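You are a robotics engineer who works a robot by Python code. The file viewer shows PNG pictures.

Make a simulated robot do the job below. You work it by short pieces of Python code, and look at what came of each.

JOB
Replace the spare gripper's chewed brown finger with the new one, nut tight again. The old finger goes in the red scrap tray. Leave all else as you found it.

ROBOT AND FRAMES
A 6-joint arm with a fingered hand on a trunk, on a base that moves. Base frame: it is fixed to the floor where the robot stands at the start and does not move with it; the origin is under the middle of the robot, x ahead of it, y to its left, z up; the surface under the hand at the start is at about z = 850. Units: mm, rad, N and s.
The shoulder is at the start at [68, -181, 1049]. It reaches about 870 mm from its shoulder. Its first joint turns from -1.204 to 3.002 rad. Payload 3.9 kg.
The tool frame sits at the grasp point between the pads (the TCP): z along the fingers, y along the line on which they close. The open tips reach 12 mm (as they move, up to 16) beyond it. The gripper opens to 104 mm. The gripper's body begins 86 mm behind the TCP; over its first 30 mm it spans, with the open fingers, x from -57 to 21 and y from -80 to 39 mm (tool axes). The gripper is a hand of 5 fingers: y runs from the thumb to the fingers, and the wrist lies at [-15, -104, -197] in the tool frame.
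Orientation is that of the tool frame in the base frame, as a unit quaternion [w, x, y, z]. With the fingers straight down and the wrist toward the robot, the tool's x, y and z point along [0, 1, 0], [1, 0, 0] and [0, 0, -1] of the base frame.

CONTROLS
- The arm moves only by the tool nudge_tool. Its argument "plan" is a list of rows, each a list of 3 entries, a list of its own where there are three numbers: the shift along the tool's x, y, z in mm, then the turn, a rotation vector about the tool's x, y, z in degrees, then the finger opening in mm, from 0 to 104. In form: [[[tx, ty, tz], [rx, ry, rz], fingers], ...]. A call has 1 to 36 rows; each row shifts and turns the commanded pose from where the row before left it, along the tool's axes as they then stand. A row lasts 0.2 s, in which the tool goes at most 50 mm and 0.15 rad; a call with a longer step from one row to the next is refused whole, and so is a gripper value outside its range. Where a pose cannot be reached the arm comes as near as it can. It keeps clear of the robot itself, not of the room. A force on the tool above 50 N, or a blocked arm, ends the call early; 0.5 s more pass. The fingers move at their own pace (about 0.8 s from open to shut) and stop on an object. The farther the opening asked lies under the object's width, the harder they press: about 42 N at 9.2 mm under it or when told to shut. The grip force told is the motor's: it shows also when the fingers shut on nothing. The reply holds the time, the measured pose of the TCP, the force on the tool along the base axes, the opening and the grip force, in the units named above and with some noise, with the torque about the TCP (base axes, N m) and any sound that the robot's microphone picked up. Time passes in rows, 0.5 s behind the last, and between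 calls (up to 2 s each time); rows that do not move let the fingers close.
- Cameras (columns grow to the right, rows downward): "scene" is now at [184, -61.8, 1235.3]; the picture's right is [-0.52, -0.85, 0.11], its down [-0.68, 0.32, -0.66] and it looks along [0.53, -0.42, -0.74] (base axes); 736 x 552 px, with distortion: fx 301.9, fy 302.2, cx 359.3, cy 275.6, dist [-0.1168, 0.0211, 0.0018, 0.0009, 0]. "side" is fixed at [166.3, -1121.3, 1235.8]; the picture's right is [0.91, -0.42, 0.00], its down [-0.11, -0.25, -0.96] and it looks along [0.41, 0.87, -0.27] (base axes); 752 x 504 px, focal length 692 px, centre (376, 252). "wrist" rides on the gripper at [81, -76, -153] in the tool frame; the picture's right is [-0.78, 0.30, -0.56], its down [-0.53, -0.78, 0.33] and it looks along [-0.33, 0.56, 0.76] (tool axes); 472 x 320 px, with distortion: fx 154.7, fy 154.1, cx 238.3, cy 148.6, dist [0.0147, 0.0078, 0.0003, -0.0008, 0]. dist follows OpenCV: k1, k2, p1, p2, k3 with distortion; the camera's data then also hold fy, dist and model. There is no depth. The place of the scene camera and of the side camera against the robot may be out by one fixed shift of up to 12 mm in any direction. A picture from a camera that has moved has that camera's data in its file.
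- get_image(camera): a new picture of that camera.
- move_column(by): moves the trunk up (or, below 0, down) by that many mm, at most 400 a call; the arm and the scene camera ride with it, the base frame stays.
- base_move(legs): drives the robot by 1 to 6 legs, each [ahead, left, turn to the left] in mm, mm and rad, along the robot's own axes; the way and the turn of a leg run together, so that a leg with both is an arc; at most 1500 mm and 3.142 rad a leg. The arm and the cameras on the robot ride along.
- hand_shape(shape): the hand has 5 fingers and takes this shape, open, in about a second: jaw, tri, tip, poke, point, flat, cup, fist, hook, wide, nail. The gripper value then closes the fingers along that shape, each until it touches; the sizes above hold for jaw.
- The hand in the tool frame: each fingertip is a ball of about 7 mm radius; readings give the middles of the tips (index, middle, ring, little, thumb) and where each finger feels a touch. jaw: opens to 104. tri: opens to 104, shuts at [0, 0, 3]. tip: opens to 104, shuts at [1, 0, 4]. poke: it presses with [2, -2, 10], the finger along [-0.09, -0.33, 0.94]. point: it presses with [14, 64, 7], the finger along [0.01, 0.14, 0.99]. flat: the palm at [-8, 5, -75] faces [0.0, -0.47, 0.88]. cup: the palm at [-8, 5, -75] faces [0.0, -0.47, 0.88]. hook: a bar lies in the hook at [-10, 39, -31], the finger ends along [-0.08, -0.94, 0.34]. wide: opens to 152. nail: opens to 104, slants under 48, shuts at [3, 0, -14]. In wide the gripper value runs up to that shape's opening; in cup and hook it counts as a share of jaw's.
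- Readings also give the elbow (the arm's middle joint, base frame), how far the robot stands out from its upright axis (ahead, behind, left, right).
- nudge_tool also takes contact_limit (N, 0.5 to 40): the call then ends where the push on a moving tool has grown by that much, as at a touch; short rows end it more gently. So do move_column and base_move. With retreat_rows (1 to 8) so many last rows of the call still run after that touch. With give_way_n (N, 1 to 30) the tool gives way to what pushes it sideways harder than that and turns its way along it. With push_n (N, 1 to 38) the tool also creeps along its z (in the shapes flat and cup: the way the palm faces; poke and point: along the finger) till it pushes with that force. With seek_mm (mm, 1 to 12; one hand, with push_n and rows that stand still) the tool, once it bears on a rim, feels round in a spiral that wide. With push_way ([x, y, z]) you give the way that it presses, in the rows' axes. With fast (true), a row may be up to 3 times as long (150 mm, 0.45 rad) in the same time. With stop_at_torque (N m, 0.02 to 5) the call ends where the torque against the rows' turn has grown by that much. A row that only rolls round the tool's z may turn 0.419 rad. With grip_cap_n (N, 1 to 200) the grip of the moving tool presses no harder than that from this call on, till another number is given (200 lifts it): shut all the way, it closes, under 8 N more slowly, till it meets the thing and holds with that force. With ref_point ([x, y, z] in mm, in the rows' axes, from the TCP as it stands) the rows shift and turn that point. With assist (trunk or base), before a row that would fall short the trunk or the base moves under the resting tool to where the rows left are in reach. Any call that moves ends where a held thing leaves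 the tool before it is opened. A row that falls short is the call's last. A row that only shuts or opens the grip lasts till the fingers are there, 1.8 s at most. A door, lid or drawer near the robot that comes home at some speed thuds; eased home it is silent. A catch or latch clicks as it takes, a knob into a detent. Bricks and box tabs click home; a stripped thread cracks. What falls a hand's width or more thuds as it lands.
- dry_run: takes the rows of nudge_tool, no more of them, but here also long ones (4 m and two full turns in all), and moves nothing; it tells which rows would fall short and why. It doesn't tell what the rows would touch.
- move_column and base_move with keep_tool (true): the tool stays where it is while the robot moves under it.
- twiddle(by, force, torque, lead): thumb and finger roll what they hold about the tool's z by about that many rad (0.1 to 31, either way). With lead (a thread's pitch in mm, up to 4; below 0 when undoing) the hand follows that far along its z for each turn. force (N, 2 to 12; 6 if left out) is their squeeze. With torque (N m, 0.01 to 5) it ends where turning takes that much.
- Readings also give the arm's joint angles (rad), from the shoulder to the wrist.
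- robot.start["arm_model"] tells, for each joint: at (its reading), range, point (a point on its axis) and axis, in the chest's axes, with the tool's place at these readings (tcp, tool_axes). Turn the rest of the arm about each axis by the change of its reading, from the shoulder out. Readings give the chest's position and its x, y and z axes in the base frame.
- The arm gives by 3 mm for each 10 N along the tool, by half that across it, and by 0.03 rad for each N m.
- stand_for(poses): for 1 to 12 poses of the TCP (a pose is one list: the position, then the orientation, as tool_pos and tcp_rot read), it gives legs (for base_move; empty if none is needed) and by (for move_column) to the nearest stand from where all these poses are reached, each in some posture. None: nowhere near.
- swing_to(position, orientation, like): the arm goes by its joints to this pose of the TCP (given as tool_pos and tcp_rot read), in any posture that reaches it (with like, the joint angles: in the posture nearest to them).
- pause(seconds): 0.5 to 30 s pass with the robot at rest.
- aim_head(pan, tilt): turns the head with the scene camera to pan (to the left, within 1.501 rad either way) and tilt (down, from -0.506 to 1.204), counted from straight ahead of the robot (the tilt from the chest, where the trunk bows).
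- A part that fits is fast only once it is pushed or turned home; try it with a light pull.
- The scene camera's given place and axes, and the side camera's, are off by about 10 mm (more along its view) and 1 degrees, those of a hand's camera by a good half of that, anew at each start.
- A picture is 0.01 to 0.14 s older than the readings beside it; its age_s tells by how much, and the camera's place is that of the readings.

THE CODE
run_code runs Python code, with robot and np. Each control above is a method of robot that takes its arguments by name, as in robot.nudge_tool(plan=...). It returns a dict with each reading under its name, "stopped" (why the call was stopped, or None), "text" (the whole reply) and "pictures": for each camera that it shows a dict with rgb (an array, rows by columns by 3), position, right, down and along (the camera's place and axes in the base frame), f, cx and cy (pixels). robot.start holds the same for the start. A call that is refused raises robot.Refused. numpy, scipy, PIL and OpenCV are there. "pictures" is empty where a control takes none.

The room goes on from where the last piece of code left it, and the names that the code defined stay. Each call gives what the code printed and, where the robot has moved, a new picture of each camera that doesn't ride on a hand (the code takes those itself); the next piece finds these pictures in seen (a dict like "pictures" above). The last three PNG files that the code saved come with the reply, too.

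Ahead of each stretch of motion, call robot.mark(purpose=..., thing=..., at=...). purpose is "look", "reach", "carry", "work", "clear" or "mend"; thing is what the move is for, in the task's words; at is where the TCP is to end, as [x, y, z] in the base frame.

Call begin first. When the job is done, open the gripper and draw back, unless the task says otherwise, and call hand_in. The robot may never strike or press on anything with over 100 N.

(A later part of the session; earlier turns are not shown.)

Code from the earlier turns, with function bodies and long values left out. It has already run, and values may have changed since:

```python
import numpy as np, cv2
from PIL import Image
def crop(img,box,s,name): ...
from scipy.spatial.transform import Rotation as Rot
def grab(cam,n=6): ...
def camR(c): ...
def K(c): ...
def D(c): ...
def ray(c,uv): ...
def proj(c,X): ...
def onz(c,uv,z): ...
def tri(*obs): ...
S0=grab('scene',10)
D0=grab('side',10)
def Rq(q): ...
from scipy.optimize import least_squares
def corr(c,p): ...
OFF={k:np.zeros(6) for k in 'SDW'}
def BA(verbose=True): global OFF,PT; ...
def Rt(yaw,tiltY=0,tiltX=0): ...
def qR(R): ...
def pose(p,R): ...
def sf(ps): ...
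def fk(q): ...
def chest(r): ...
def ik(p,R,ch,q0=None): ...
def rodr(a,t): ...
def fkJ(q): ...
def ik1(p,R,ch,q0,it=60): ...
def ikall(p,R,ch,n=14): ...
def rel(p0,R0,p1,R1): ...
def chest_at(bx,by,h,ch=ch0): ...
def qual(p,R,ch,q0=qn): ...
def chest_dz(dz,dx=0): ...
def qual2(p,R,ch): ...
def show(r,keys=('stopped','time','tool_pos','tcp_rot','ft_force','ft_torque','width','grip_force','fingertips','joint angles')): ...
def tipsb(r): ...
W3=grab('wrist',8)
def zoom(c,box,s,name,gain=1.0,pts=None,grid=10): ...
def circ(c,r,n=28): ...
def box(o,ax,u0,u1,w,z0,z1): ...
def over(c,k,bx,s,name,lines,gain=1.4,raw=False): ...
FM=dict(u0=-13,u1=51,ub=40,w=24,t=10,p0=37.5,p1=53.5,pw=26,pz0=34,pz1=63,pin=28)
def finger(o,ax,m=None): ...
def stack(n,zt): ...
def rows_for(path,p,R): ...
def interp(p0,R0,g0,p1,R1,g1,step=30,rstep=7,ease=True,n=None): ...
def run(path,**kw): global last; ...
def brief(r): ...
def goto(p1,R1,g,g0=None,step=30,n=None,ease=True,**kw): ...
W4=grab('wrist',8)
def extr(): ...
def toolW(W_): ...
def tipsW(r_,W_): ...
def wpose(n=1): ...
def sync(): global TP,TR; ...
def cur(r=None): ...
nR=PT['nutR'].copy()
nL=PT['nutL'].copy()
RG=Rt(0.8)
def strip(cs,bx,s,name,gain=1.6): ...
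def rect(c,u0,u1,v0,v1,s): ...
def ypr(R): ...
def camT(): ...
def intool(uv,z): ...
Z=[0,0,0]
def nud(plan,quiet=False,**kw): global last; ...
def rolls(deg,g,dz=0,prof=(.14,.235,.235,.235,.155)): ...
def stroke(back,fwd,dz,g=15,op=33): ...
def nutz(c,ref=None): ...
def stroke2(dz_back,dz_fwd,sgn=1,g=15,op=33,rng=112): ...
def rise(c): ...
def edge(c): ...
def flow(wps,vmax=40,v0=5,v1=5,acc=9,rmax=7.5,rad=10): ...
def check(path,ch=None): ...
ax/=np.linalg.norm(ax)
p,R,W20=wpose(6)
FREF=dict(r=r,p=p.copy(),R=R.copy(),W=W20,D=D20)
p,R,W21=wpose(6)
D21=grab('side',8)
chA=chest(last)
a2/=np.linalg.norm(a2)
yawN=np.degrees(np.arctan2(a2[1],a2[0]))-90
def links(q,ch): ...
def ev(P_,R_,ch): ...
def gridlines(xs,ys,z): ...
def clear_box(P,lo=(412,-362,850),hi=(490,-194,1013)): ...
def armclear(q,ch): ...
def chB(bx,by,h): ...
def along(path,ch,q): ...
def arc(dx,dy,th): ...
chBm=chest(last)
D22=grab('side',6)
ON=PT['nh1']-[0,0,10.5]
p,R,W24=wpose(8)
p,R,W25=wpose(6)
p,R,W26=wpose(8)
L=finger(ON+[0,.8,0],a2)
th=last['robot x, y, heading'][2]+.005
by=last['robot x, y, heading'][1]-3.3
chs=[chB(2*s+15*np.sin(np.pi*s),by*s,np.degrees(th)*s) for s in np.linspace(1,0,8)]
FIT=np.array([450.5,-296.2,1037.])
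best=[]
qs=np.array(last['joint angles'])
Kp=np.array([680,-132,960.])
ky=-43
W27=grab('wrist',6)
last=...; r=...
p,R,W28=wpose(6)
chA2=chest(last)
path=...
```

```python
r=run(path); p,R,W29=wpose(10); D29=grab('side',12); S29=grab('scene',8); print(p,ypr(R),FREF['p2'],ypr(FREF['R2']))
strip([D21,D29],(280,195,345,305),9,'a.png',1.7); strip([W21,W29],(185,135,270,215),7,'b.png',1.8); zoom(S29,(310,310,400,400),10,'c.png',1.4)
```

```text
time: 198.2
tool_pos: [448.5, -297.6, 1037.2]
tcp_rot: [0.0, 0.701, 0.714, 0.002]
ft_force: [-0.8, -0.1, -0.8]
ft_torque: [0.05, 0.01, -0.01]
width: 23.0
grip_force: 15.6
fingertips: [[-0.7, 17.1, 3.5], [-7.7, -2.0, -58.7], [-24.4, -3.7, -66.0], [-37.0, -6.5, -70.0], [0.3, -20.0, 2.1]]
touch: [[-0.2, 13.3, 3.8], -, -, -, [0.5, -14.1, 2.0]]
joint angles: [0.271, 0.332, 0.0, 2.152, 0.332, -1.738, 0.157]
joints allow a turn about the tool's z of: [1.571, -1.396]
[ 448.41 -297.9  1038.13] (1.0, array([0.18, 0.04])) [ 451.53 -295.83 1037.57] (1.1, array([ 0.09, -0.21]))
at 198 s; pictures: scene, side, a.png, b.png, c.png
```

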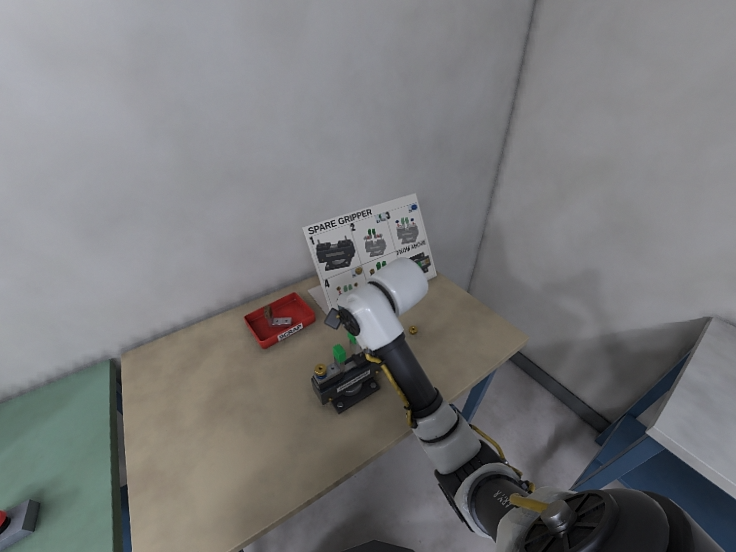

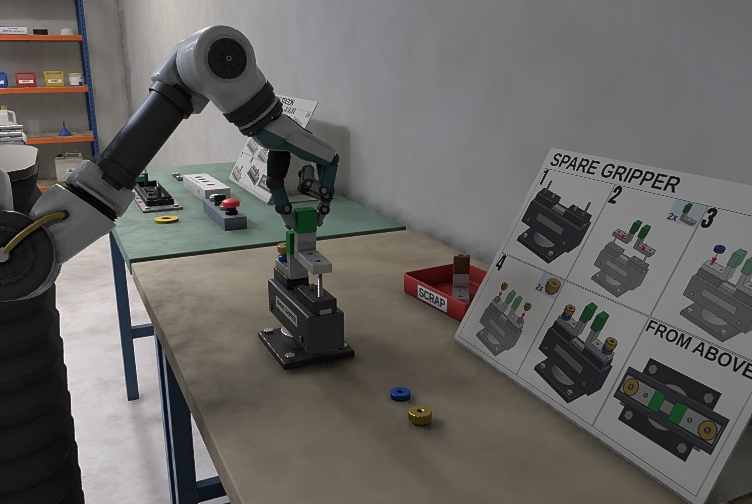

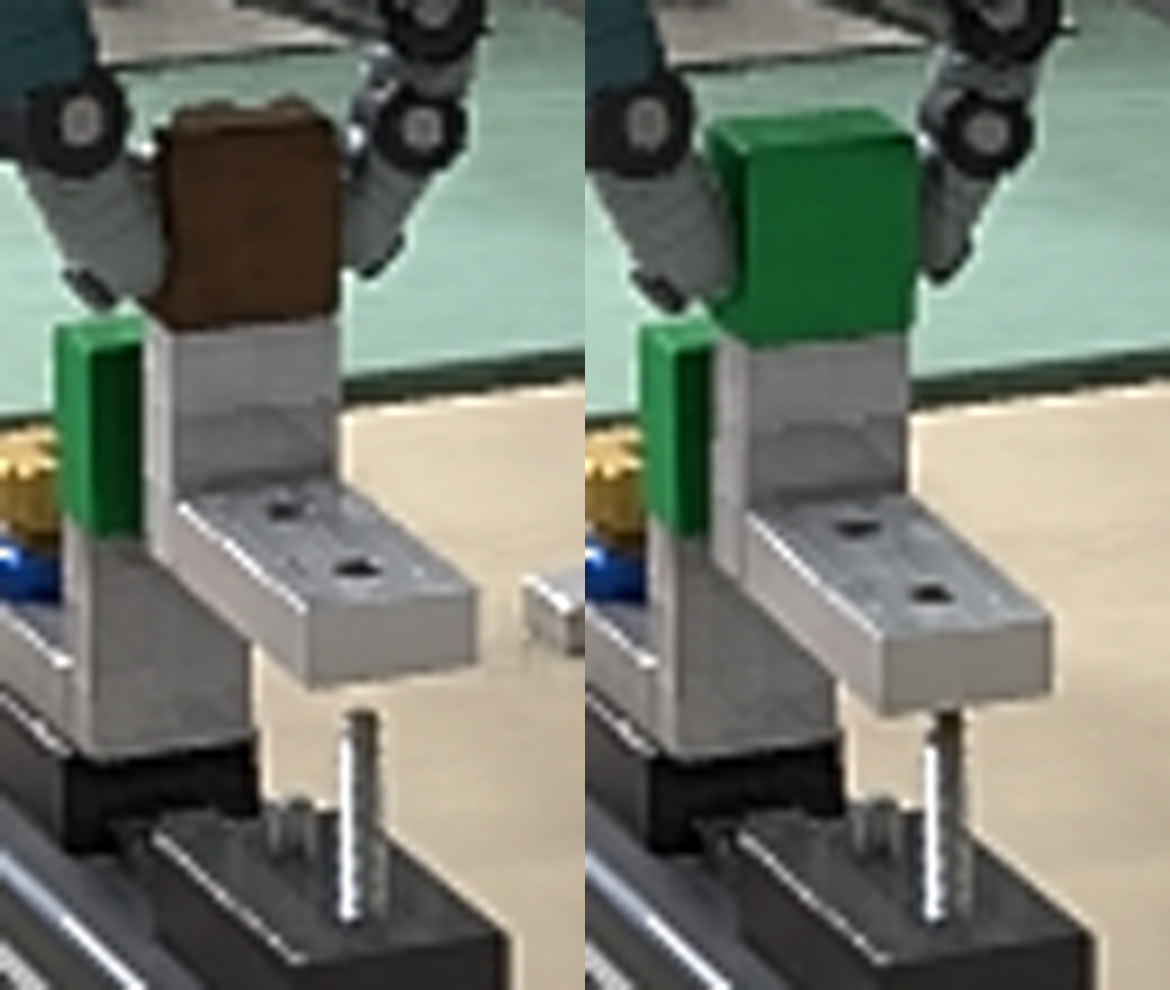

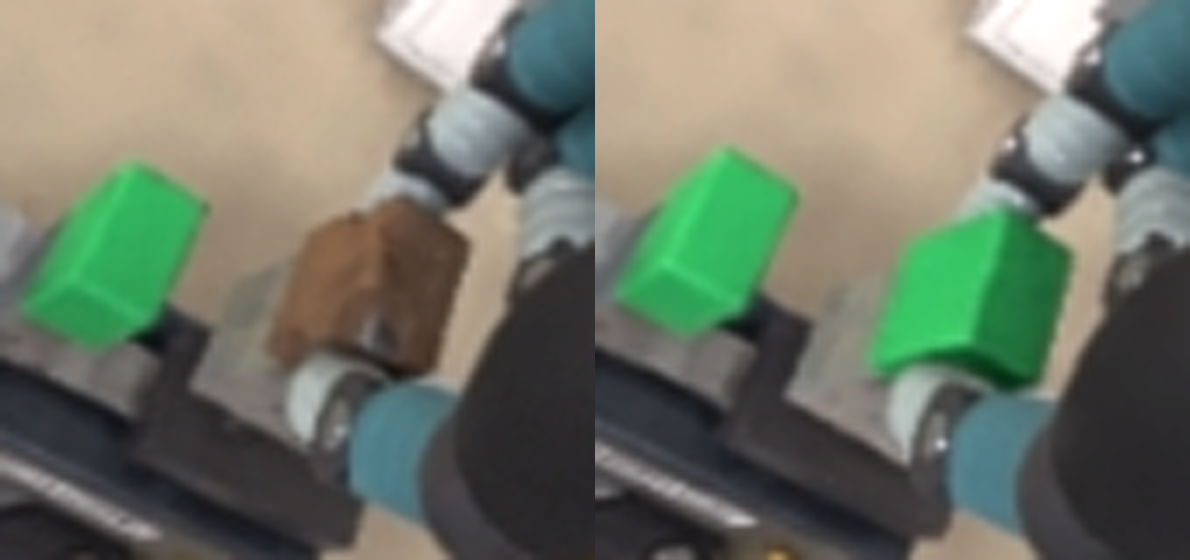

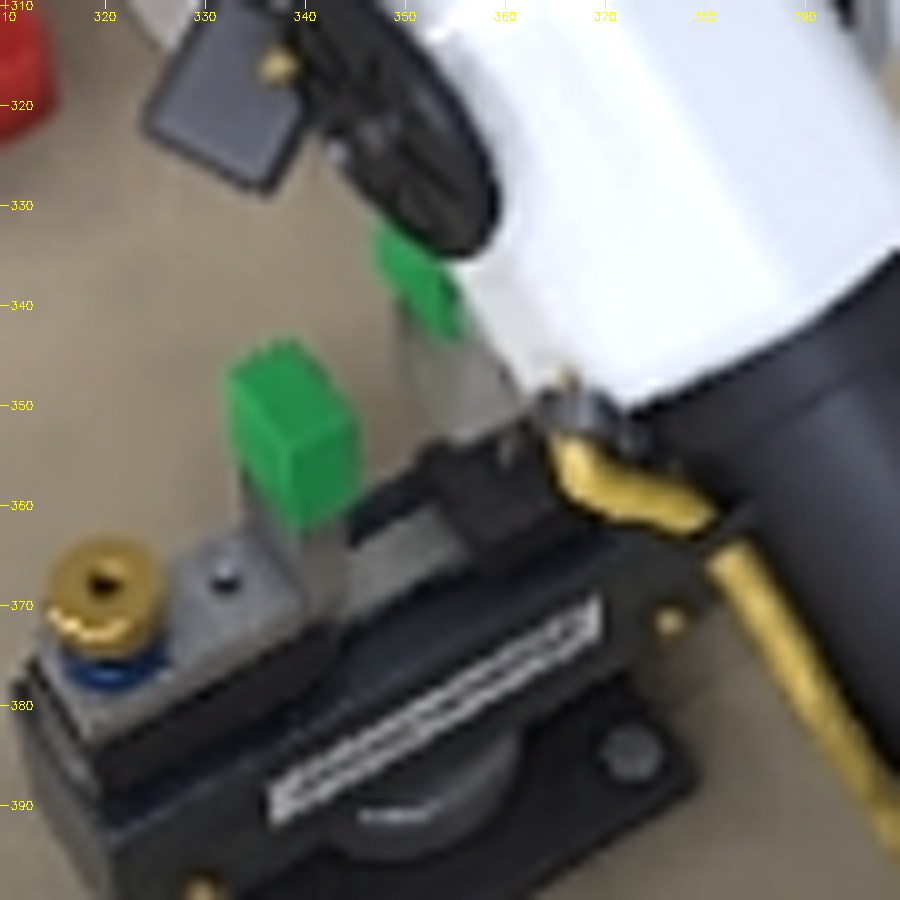

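```python
stat=['nutL','pinL','boltFL','boltFR','portL','portR','gtopFL','gtopBR','bodyFLtop','bodyFRtop']
c29=corr(W29,OFF['W']); print(dict(zip(stat,proj(c29,[PT[n] for n in stat]).round(1).tolist())))
zoom(W29,(115,140,205,225),12,'a.png',1.4,pts=proj(c29,[PT[n] for n in stat]),grid=5)
zoom(W29,(185,150,265,230),13,'b.png',1.6,pts=proj(c29,[PT[n] for n in stat]),grid=5)
zoom(D29,(285,203,340,303),11,'c.png',1.6,grid=5)
```

```text
{'nutL': [164.9, 154.6], 'pinL': [179.4, 168.9], 'boltFL': [150.4, 196.1], 'boltFR': [195.8, 216.2], 'portL': [144.9, 183.7], 'portR': [210.6, 214.4], 'gtopFL': [195.0, 171.8], 'gtopBR': [213.5, 161.7], 'bodyFLtop': [137.9, 171.9], 'bodyFRtop': [227.9, 215.9]}
at 198 s; pictures: a.png, b.png, c.png
```

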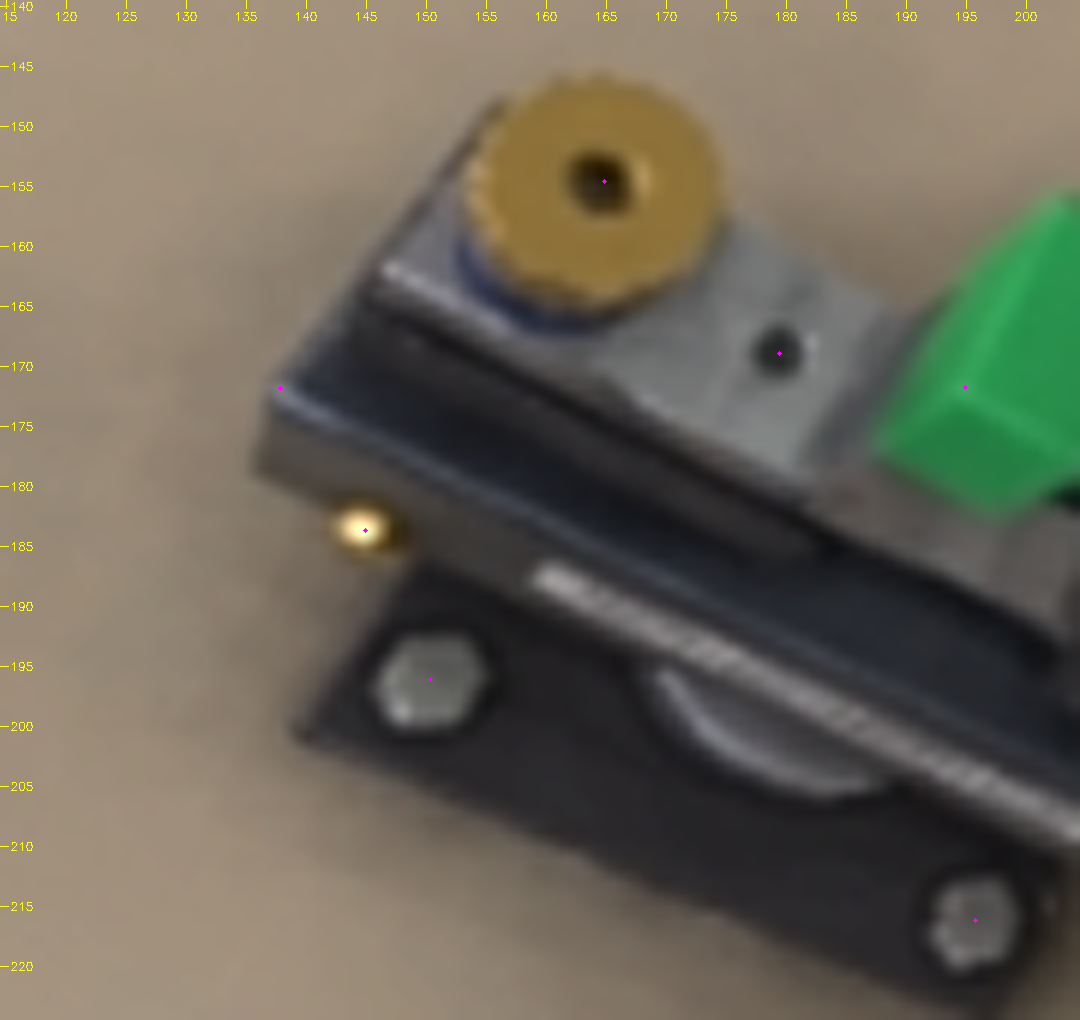

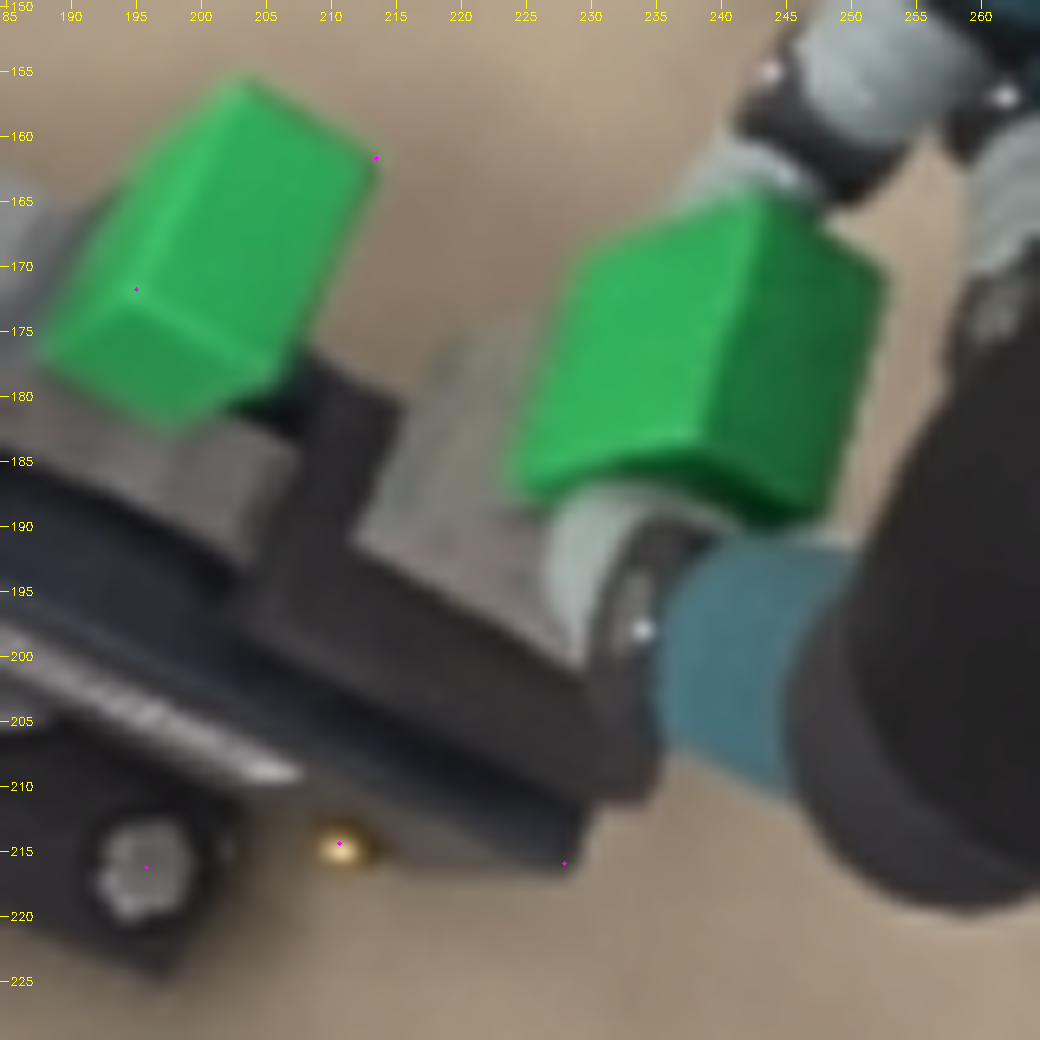

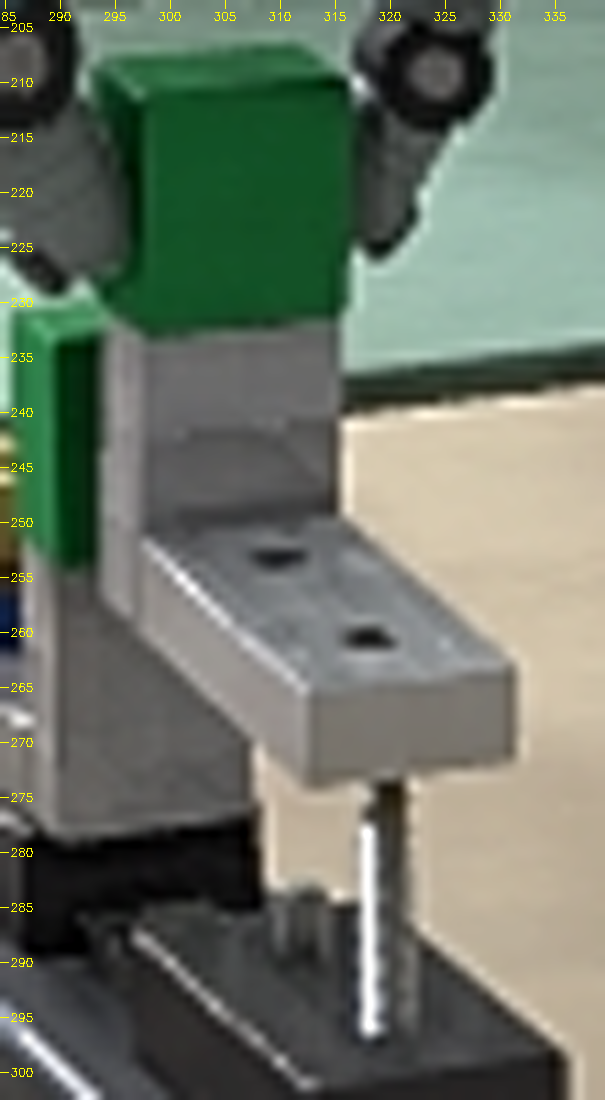

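```python
from scipy.ndimage import map_coordinates
DIMK=['u0','u1','ub','w','t','p0','p1','pw','pz0','pz1']
def boxes(m): return [((m['u0'],-m['w']/2,0),(m['u1'],m['w']/2,m['t'])),((m['ub'],-m['w']/2,0),(m['u1'],m['w']/2,m['pz0'])),((m['p0'],-m['pw']/2,m['pz0']),(m['p1'],m['pw']/2,m['pz1']))]
def fedges(m):
    E=[];h=m['w']/2
    prof=[(m['u0'],0),(m['u1'],0),(m['u1'],m['pz0']),None,(m['ub'],m['pz0']),(m['ub'],m['t']),(m['u0'],m['t']),(m['u0'],0)]
    for a,b in zip(prof[:-1],prof[1:]):
        if a and b:
            for v in(-h,h): E.append(((a[0],v,a[1]),(b[0],v,b[1])))
    for a in [(m['u0'],0),(m['u1'],0),(m['u0'],m['t'])]: E.append(((a[0],-h,a[1]),(a[0],h,a[1])))
    h=m['pw']/2; pr=[(m['p0'],m['pz0']),(m['p1'],m['pz0']),(m['p1'],m['pz1']),(m['p0'],m['pz1'])]
    for i in range(4):
        a,b=pr[i],pr[(i+1)%4]
        for v in(-h,h): E.append(((a[0],v,a[1]),(b[0],v,b[1])))
        E.append(((a[0],-h,a[1]),(a[0],h,a[1])))
    return np.array(E,float)
def Rf(yaw,pitch,roll): return Rot.from_euler('ZYX',[yaw+90,pitch,roll],degrees=True).as_matrix()
def tw(X,ps): return np.array(X)@Rf(*ps[3:6]).T+ps[:3]
def visible(X,cam,m):
    d=cam-X; d/=np.linalg.norm(d)
    for lo,hi in boxes(m):
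        lo=np.array(lo)+.15;hi=np.array(hi)-.15; t1=(lo-X)/d;t2=(hi-X)/d
        if np.maximum(t1,t2).min()>max(0,np.minimum(t1,t2).max()): return False
    return True
def measure(c,ps,m,masks=(),rng=1.5,thr=5):
    img=c['rgb'].astype(float); E=fedges(m); cam=(c['position']-ps[:3])@Rf(*ps[3:6]); out=[]
    for k,(a,b) in enumerate(E):
        ua,ub=proj(c,tw([a,b],ps)); Lp=np.linalg.norm(ub-ua)
        if Lp<5: continue
        t=(ub-ua)/Lp; n=np.array([-t[1],t[0]])
        for s in np.arange(2,Lp-1.9,1.5)/Lp:
            X=a+(b-a)*s
            if not visible(X,cam,m): continue
            u=proj(c,tw([X],ps))[0]
            if any(cv2.pointPolygonTest(np.array(mk,np.float32),(float(u[0]),float(u[1])),False)>=0 for mk in masks): continue
            ds=np.arange(-rng,rng+.01,.1); x0,y0=int(u[0])-8,int(u[1])-8; pa=img[y0:y0+17,x0:x0+17]
            def samp(o): 
                return np.mean([[map_coordinates(pa[...,ch],[(u[1]-y0+n[1]*(ds+o)+t[1]*w),(u[0]-x0+n[0]*(ds+o)+t[0]*w)],order=3,mode='nearest') for ch in range(3)] for w in(-.7,0,.7)],0)
            g=samp(.5)-samp(-.5); g=np.abs(g.mean(0)); j=g.argmax()
            if g[j]<thr or j in(0,len(ds)-1): continue
            out.append((k,s,u+n*ds[j],n))
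    return out
def eres(c,ps,m,ms):
    E=fedges(m); k=[a[0] for a in ms]; s=np.array([a[1] for a in ms])[:,None]
    X=E[k,0]+(E[k,1]-E[k,0])*s; u=proj(c,tw(X,ps))
    return ((u-np.array([a[2] for a in ms]))*np.array([a[3] for a in ms])).sum(1)
def flines(ps,m): return [tw(e,ps) for e in fedges(m)]+[tw(circ([0,0,m['t']],3.5,12),ps),tw(circ([m['pin'],0,m['t']],3.5,12),ps)]
def drawm(c,bx,s,name,ps,m,ms,extra=[]):
    over(c,None,bx,s,name,flines(ps,m)+extra,1.6,raw=True); im=np.array(Image.open(name))
    for a in ms: cv2.circle(im,tuple(((a[2]-bx[:2]+.5)*s).astype(int).tolist()),2,(255,255,0),-1)
    Image.fromarray(im).save(name)
MW=[[(225,186),(232,183),(238,185),(243,188),(249,189),(262,188),(262,220),(225,220),(224.5,192)],[(234,166),(242,158),(251,163),(249,169.5),(242,166)]]
m=dict(FM); d29=corr(D29,OFF['D'])
MD=[[(283,205),(292,208),(298.5,220),(296,230),(283,232)]]
holes29=[(318.1,260.5),(309.9,253.1)]
ps=np.array([448,-346,987,.5,0,0.])
def fitpose(ps,m,cw,cd,holes,md,free=DIMK,its=4):
    m0=dict(m)
    for it in range(its):
        a=measure(cw,ps,m,MW,2.2 if it<2 else 1.3);b=measure(cd,ps,m,md,2.2 if it<2 else 1.3)
        def f(x):
            mm=dict(m0);mm.update(zip(free,x[6:])); h=proj(cd,tw([[0,0,mm['t']],[mm['pin'],0,mm['t']]][:len(holes)],x[:6]))-np.array(holes).reshape(-1,2) if len(holes) else np.zeros(0)
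            return np.r_[eres(cw,x[:6],mm,a)/.5,eres(cd,x[:6],mm,b)/.5,h.ravel()/.2,[(mm[k]-m0[k])/.6 for k in free]]
        s=least_squares(f,np.r_[ps,[m[k] for k in free]],loss='cauchy',f_scale=1.2); ps=s.x[:6]; m=dict(m0);m.update(zip(free,s.x[6:]))
    return ps,m,a,b,np.sqrt(np.diag(np.linalg.inv(s.jac.T@s.jac)))[:6]
ps29,m29,a,b,sd=fitpose(ps,m,c29,d29,holes29,MD); print(ps29,sd,{k:round(v,1) for k,v in m29.items()})
studL=[circ(nR+[0,0,-5.5],3,12),circ([nR[0],nR[1],948],3,12),circ(nR+ax*28+[0,0,-26],3,12)]
drawm(c29,(205,155,260,210),17,'a.png',ps29,m29,a); drawm(d29,(285,203,340,303),11,'b.png',ps29,m29,b,studL)
```

```text
[ 449.01 -343.03  982.43    2.32   -4.63    1.22] [0.28 0.61 0.3  0.36 0.43 0.29] {'u0': np.float64(-13.4), 'u1': np.float64(52.4), 'ub': np.float64(39.6), 'w': np.float64(25.2), 't': np.float64(12.0), 'p0': np.float64(40.4), 'p1': np.float64(56.4), 'pw': np.float64(26.6), 'pz0': np.float64(36.1), 'pz1': np.float64(65.4), 'pin': 28}
at 198 s; pictures: a.png, b.png
```

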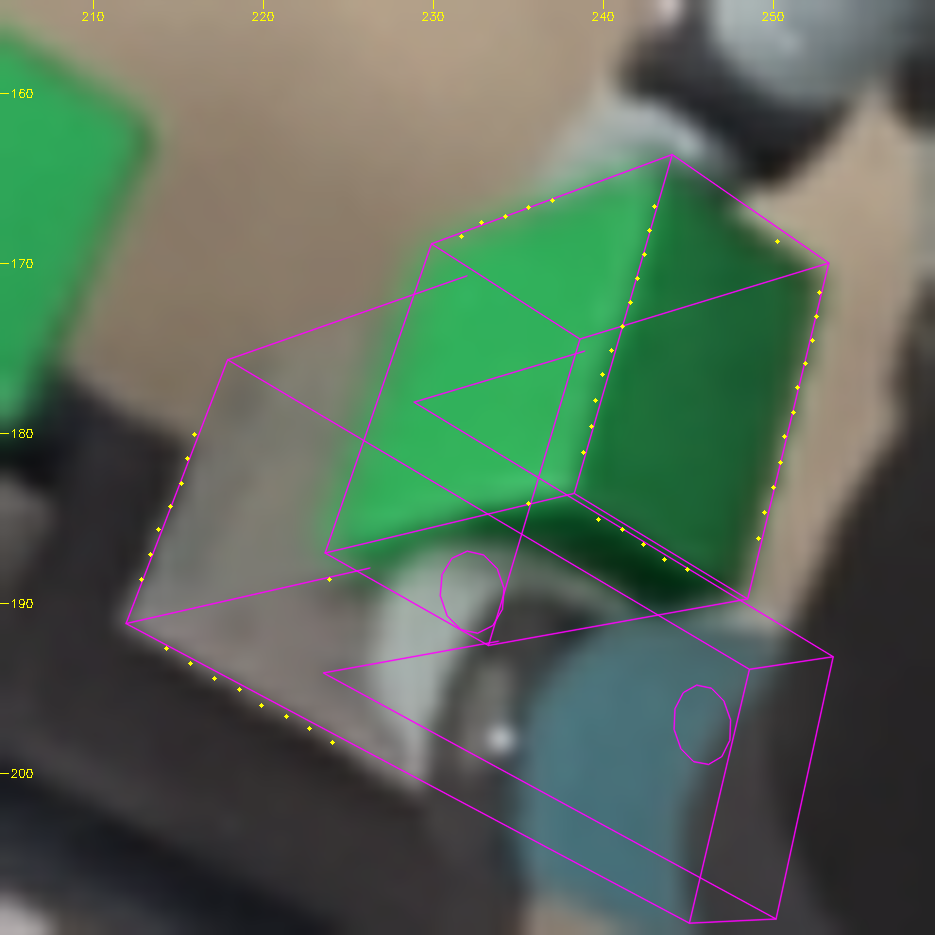

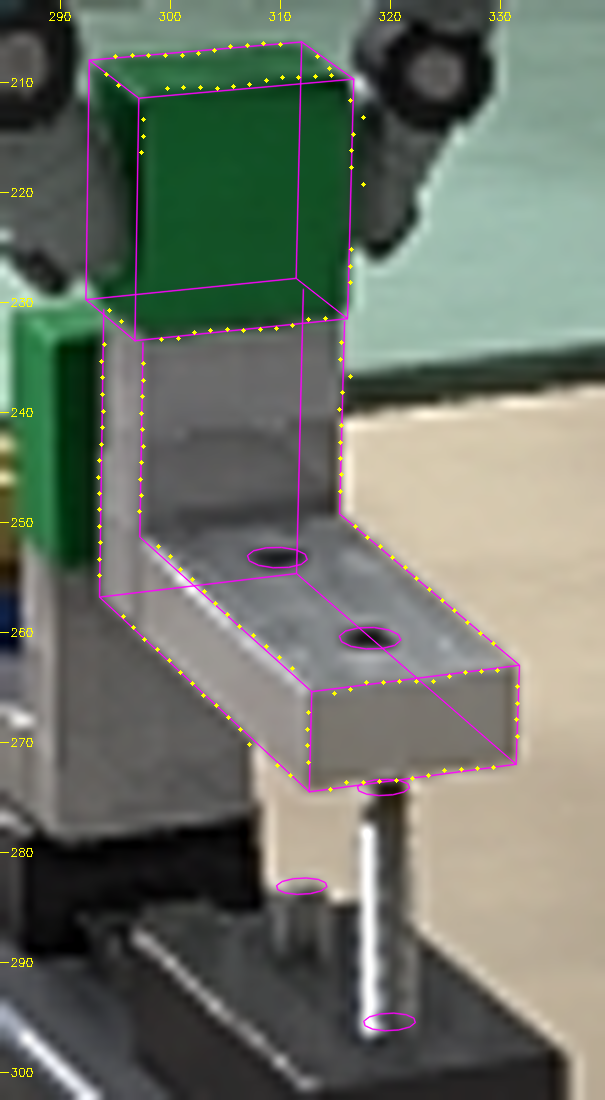

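```python
def hull(c,lines,grow=1.0):
    uv=np.concatenate([proj(c,L) for L in lines]); h=cv2.convexHull(uv.astype(np.float32))[:,0]; ce=h.mean(0); d=h-ce
    return (h+d/np.linalg.norm(d,axis=1)[:,None]*grow).tolist()
def nutmask(c,n): return hull(c,[circ([n[0],n[1],n[2]],13),circ([n[0],n[1],n[2]-24],12.5)])
cams={k:corr(v,OFF[k[0]]) for k,v in dict(W3=W3,W4=W4,W29=W29,S0=S0,D22=D22,D0=D0,W24=W24,W25=W25).items()}
yawG=np.degrees(np.arctan2(ax[1],ax[0]))-90
psL=np.array([nL[0],nL[1],947,yawG+180,0,0]); psT=np.array([ON[0],ON[1]+.5,851.5,yawN,0,0.])
sets=[('L',k,[nutmask(cams[k],nL)]) for k in('W3','W4','W29','S0','D22')]+[('T','D0',[]),('T','S0',[]),('T','W24',[[(221,195),(236,193),(238,198),(260,197),(260,220),(221,220)]]),('T','W25',[[(222,192),(236,191),(238,196),(250,195),(252,180),(265,180),(265,220),(221,220)]]),('H','W29',MW),('H','D29',MD)]
cams['D29']=d29
PS=dict(L=psL,T=psT,H=ps29.copy()); m=dict(m29); sh={s_[0]+s_[1]:np.zeros(2) for s_ in sets}
def shifted(c,d): c2=dict(c);c2['cx']=c['cx']+d[0];c2['cy']=c['cy']+d[1];return c2
for it in range(4):
    MS=[measure(shifted(cams[k],sh[a+k]),PS[a],m,mk,1.8 if it<2 else 1.2) for a,k,mk in sets]
    def unpack(x):
        mm=dict(m);mm.update(zip(DIMK,x[:10])); P_=dict(L=np.r_[x[10:14],0,0],T=np.r_[x[14:18],0,0],H=x[18:24]); return mm,P_,x[24:].reshape(-1,2)
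    def f(x):
        mm,P_,d=unpack(x); r=[]
        for (a,k,mk),ms,dd in zip(sets,MS,d):
            r+=list(eres(shifted(cams[k],dd),P_[a],mm,ms)/.5); r+=list(dd/(.15 if k in('W29','D29','D22','W3','W4') else .6))
        r+=list((proj(d29,tw([[0,0,mm['t']],[28,0,mm['t']]],P_['H']))-holes29).ravel()/.2)
        r+=list((P_['L'][:2]-nL[:2])/.25); r+=list((tw([[28,0,mm['t']]],P_['L'])[0]-PT['pinL'])/[.4,.4,.8])
        for k,hs in (('S0',[(127.3,259.7),(126.3,248.7)]),('D0',[(346.8,258.8),(360.5,257.5)])):
            i=[j for j,s_ in enumerate(sets) if s_[:2]==('T',k)][0]
            r+=list((proj(shifted(cams[k],d[i]),tw([[0,0,mm['t']],[28,0,mm['t']]],P_['T']))-hs).ravel()/.3)
        return np.array(r)
    x0=np.r_[[m[k] for k in DIMK],PS['L'][:4],PS['T'][:4],PS['H'],np.ravel([sh[a+k] for a,k,_ in sets])]
    s=least_squares(f,x0,loss='cauchy',f_scale=1.2); m,PS,d=unpack(s.x); sh={a+k:dd for (a,k,_),dd in zip(sets,d)}
print({k:round(float(v),1) for k,v in m.items()}); print(PS); print(d.T); print(np.sqrt(np.diag(np.linalg.inv(s.jac.T@s.jac)))[:24])
MJ=dict(m)
drawm(shifted(cams['W4'],sh['LW4']),(100,100,205,170),10,'a.png',PS['L'],m,MS[1]); drawm(shifted(cams['W25'],sh['TW25']),(205,155,260,210),15,'b.png',PS['T'],m,MS[8]); drawm(shifted(c29,sh['HW29']),(205,155,260,210),15,'c.png',PS['H'],m,MS[9])
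```

```text
{'u0': -13.5, 'u1': 52.1, 'ub': 40.3, 'w': 25.6, 't': 11.6, 'p0': 39.7, 'p1': 56.6, 'pw': 26.3, 'pz0': 36.1, 'pz1': 65.3, 'pin': 28.0}
{'L': array([ 448.3 , -211.73,  947.35,  180.7 ,    0.  ,    0.  ]), 'T': array([648.05,  47.49, 849.98, -90.54,   0.  ,   0.  ]), 'H': array([ 449.36, -342.3 ,  982.47,    2.15,   -4.81,    1.01])}
[[-0.14  0.18  0.17 -0.7   0.55  0.21  0.08 -0.02  0.04 -0.05  0.01]
 [-0.52  0.07  0.02  0.24 -0.02 -0.37 -0.01  0.01  0.21  0.69  0.05]]
[0.36 0.37 0.38 0.11 0.15 0.34 0.35 0.13 0.19 0.17 0.21 0.34 0.27 0.14 0.65 0.55 0.65 0.23 0.26 0.56 0.24 0.26 0.25 0.23]
at 198 s; pictures: a.png, b.png, c.png
```

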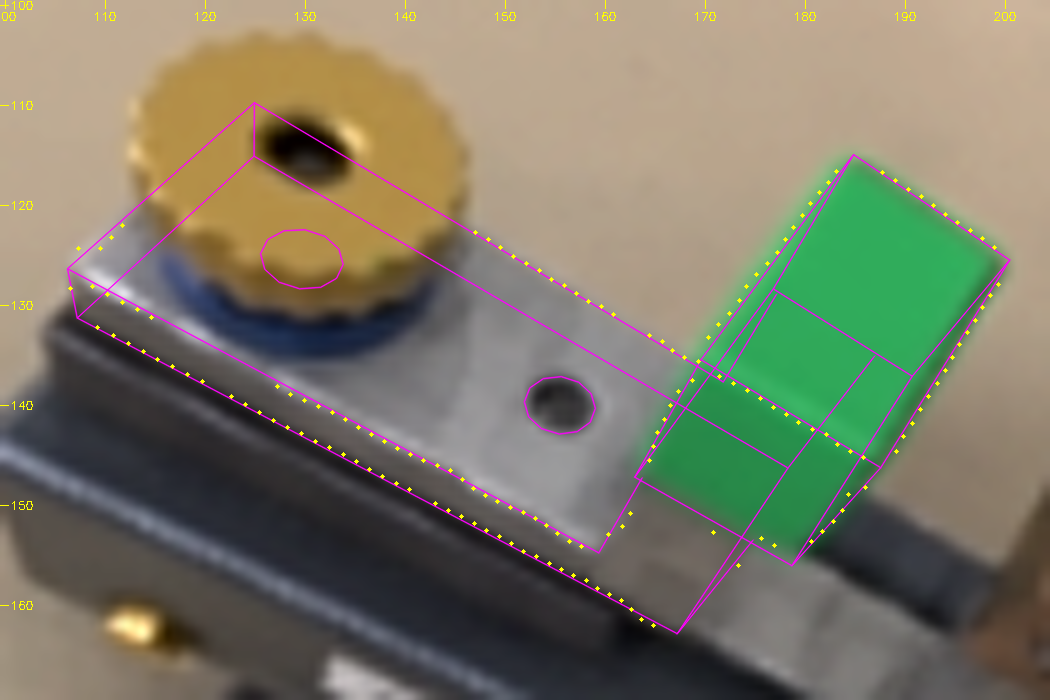

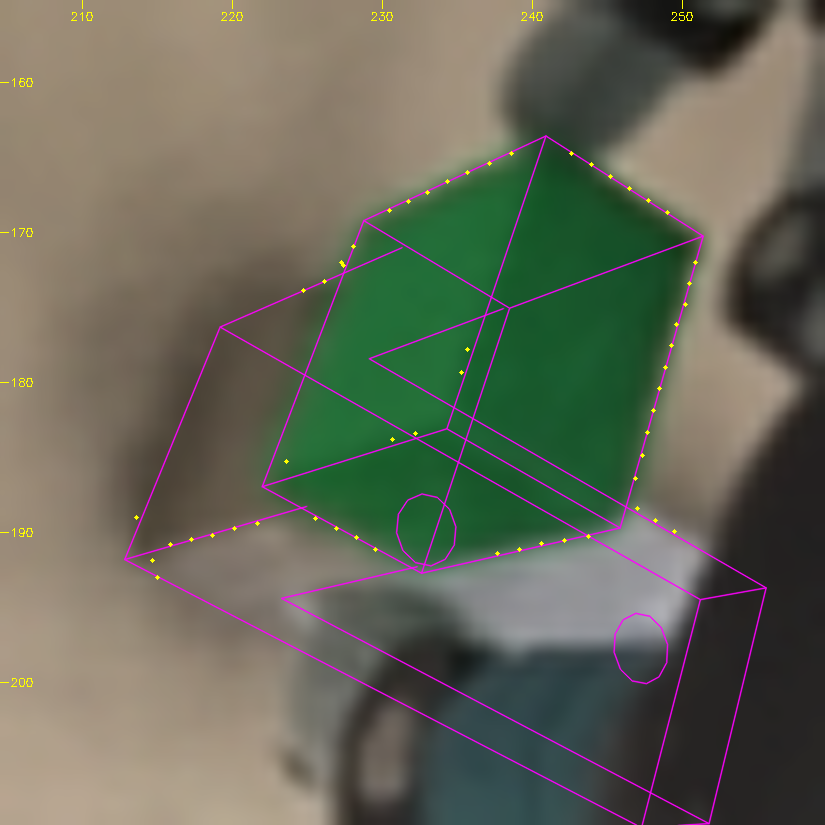

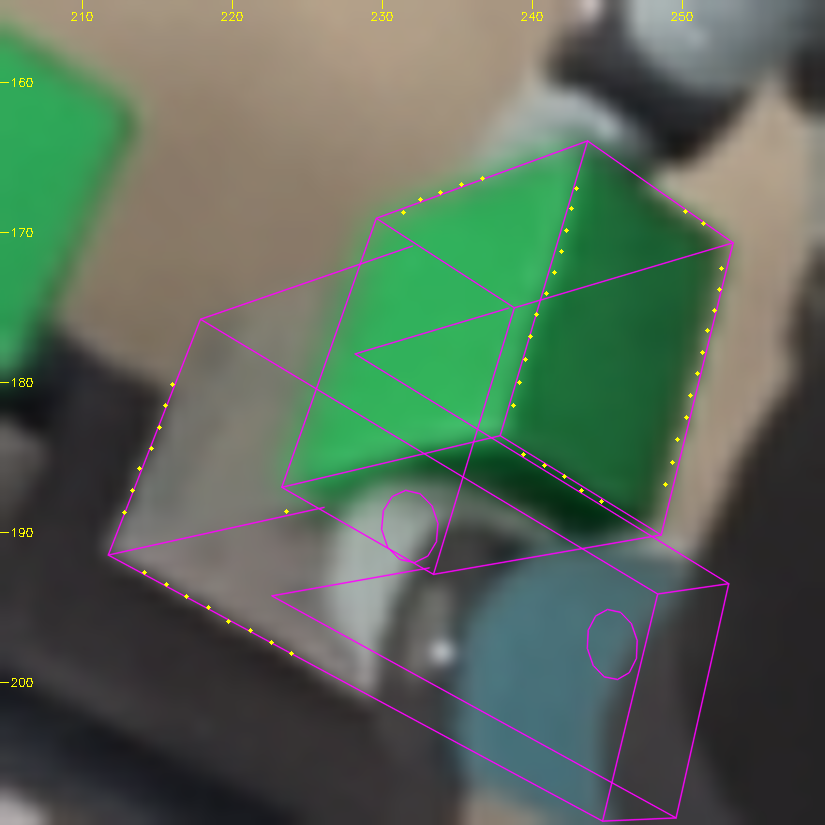

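```python
def correct(ps,goal):
    p,R=cur(); dR=Rf(*goal[3:])@Rf(*ps[3:]).T
    return np.array(goal[:3])+dR@(p-ps[:3]),dR@R
goal=np.array([nR[0],nR[1]+.2,979.8,yawG,0,0]); p1,R1=correct(PS['H'],goal); print(p1,ypr(R1))
r=goto(p1,R1,10,n=4); p,R,W30=wpose(10); D30=grab('side',12); print(p,ypr(R))
c30=corr(W30,OFF['W']); d30=corr(D30,OFF['D'])
zoom(W30,(125,135,215,225),11,'a.png',1.4,pts=proj(c30,[PT[n] for n in stat]),grid=5)
def md_for(r,W_,d):
    t=proj(d,tipsW(r,W_)[[4,0]]); a=t[0];b=t[1]
    return [(np.array([(-12,-20),(0,-16),(7.5,-3),(6,6),(-8,9)])+a).tolist(),(np.array([(-3,-12),(10,-20),(8,6),(-3,6)])+b).tolist()]
ps30,m30,a,b,sd=fitpose(goal.copy(),MJ,c30,d30,[],md_for(r,W30,d30),free=[]); print(ps30,sd)
drawm(c30,(205,155,260,210),15,'b.png',ps30,MJ,a); drawm(d30,(285,208,340,303),11,'c.png',ps30,MJ,b,studL)
```

```text
[ 449.52 -294.88 1031.54] (-0.3, array([ 1.26, -4.75]))
time: 199.3
tool_pos: [450.6, -293.4, 1029.8]
tcp_rot: [0.034, 0.709, 0.704, -0.022]
ft_force: [0.1, -0.1, -1.3]
ft_torque: [0.03, -0.02, -0.01]
width: 23.0
grip_force: 14.6
fingertips: [[-0.7, 17.1, 3.5], [-7.7, -2.0, -58.7], [-24.4, -3.7, -66.0], [-37.0, -6.5, -70.0], [0.3, -20.0, 2.1]]
touch: [[-0.7, 12.6, 3.6], -, -, -, [-0.1, -13.7, 1.6]]
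joint angles: [0.272, 0.208, 0.0, 2.135, 0.134, -1.731, 0.045]
joints allow a turn about the tool's z of: [1.745, -1.396]
[ 450.54 -294.9  1029.67] (-0.4, array([ 0.91, -4.51]))
[ 450.3  -343.35  978.27    0.68   -0.5     0.21] [0.2  0.22 0.15 0.29 0.2  0.29]
at 199 s; pictures: scene, side, a.png, b.png, c.png
```

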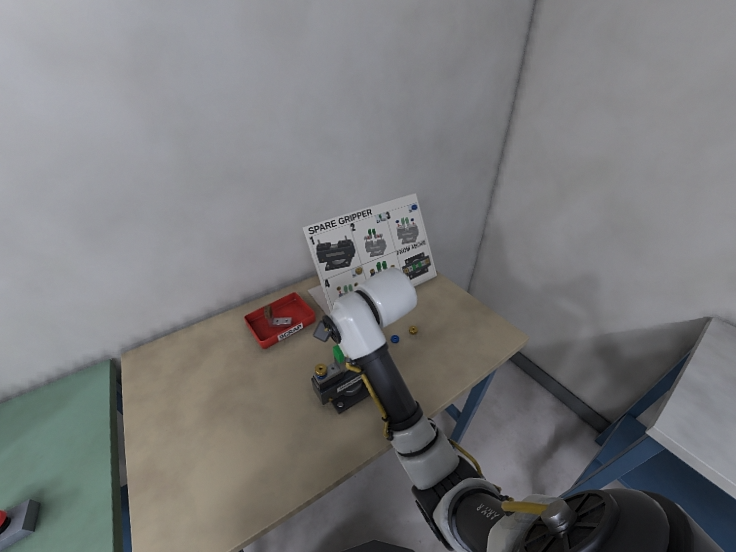

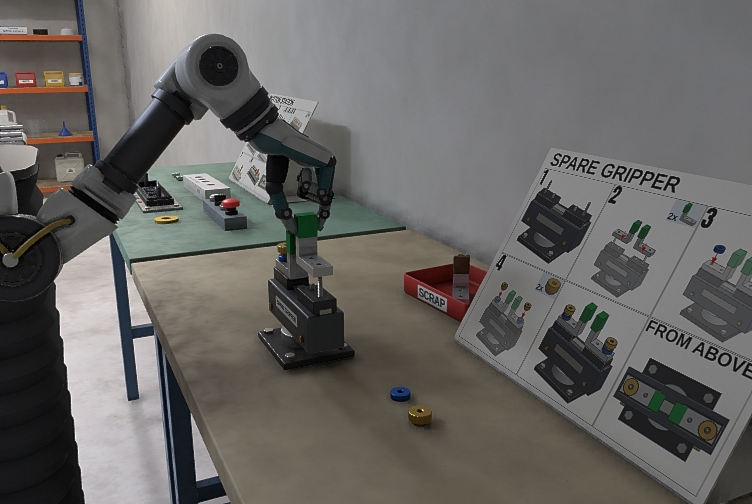

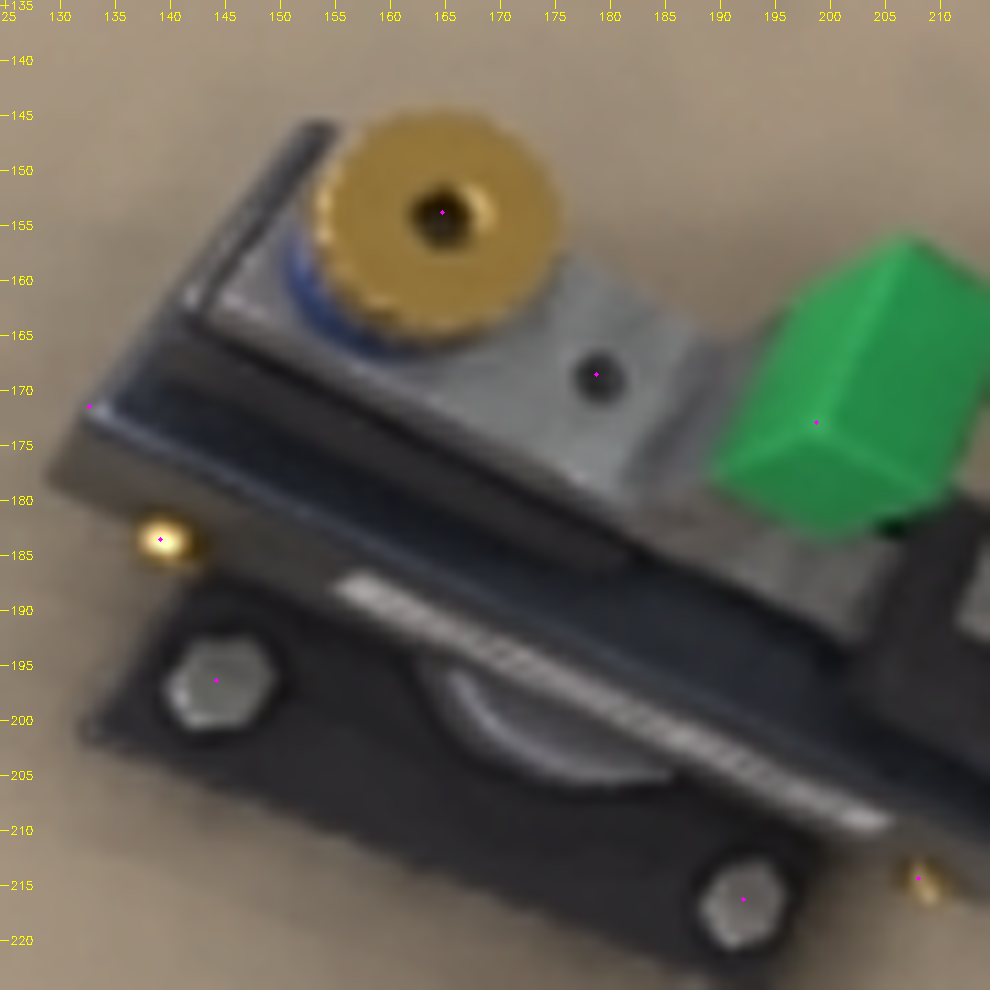

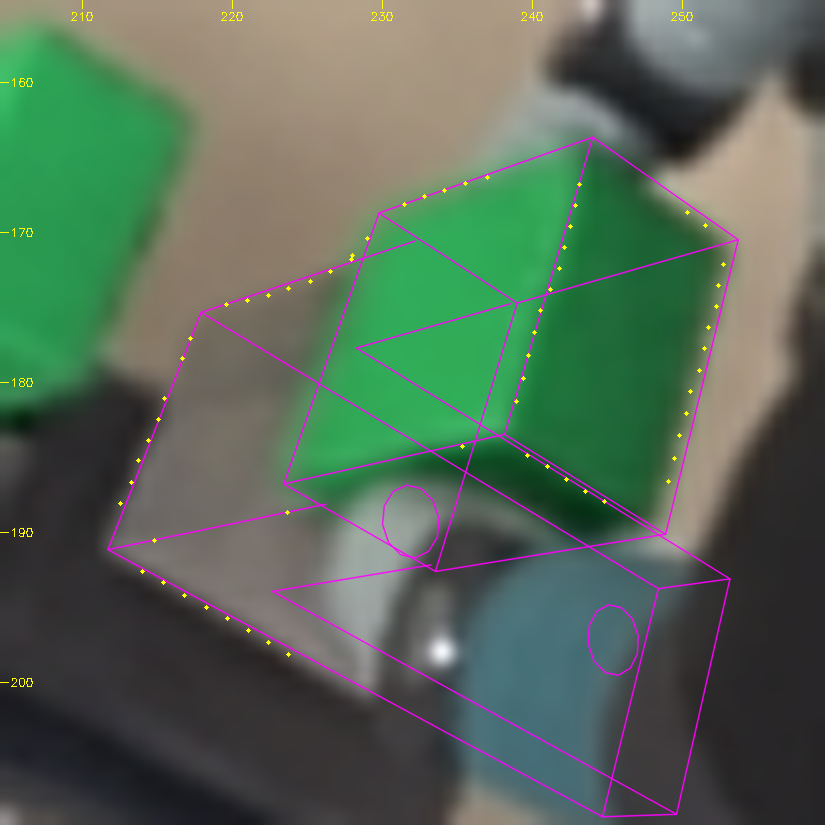

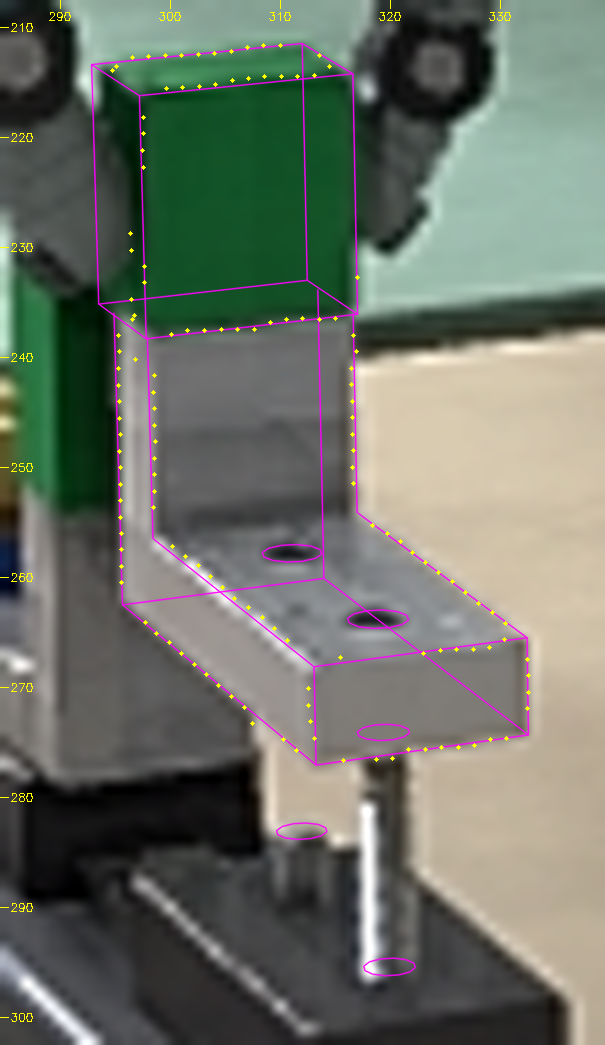

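```python
robot.mark(purpose='work',thing='new finger',at=[450.5,-295.5,998.5])
def bmove(steps,g,quiet=False,**kw):
    p,R=cur(); return nud([[(R.T@np.array(s,float)).tolist(),Z,g] for s in steps],quiet=quiet,**kw)
r=bmove([[0,-.6,-.6]]+[[0,0,-1.5]]*4+[[0,0,-2.5]]*5,10,contact_limit=2.5)
def look(ps0,show=True):
    global Wl,Dl
    p,R,Wl=wpose(8); Dl=grab('side',10); c=corr(Wl,OFF['W']); d=corr(Dl,OFF['D'])
    ps,_,a,b,sd=fitpose(ps0,MJ,c,d,[],md_for(last,Wl,d),free=[]); print(p,ypr(R),'finger',ps)
    drawm(c,(195,150,265,215),13,'b.png',ps,MJ,a); drawm(d,(283,213,343,308),11,'c.png',ps,MJ,b,studL); zoom(Dl,(283,213,343,308),11,'a.png',1.6); return ps,p
p30=p.copy(); ps0=ps30.copy(); ps0[:3]+=cur()[0]-p30
ps31,p31=look(ps0)
```

```text
time: 201.6
tool_pos: [451.2, -295.0, 1011.4]
tcp_rot: [0.037, 0.708, 0.704, -0.02]
ft_force: [0.6, 0.2, -0.9]
ft_torque: [0.0, 0.01, -0.01]
width: 23.0
grip_force: 14.9
fingertips: [[-0.7, 17.1, 3.5], [-7.7, -2.0, -58.7], [-24.4, -3.7, -66.0], [-37.0, -6.5, -70.0], [0.3, -20.0, 2.1]]
touch: [[-0.2, 12.9, 3.8], -, -, -, [-0.4, -14.0, 1.9]]
joint angles: [0.23, 0.201, 0.0, 2.112, 0.122, -1.663, 0.038]
joints allow a turn about the tool's z of: [1.745, -1.396]
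[ 451.92 -295.11 1012.38] (-0.4, array([ 1.34, -4.72])) finger [ 451.32 -344.05  960.02    0.04   -0.35   -0.05]
at 202 s; pictures: scene, side, b.png, c.png, a.png
```

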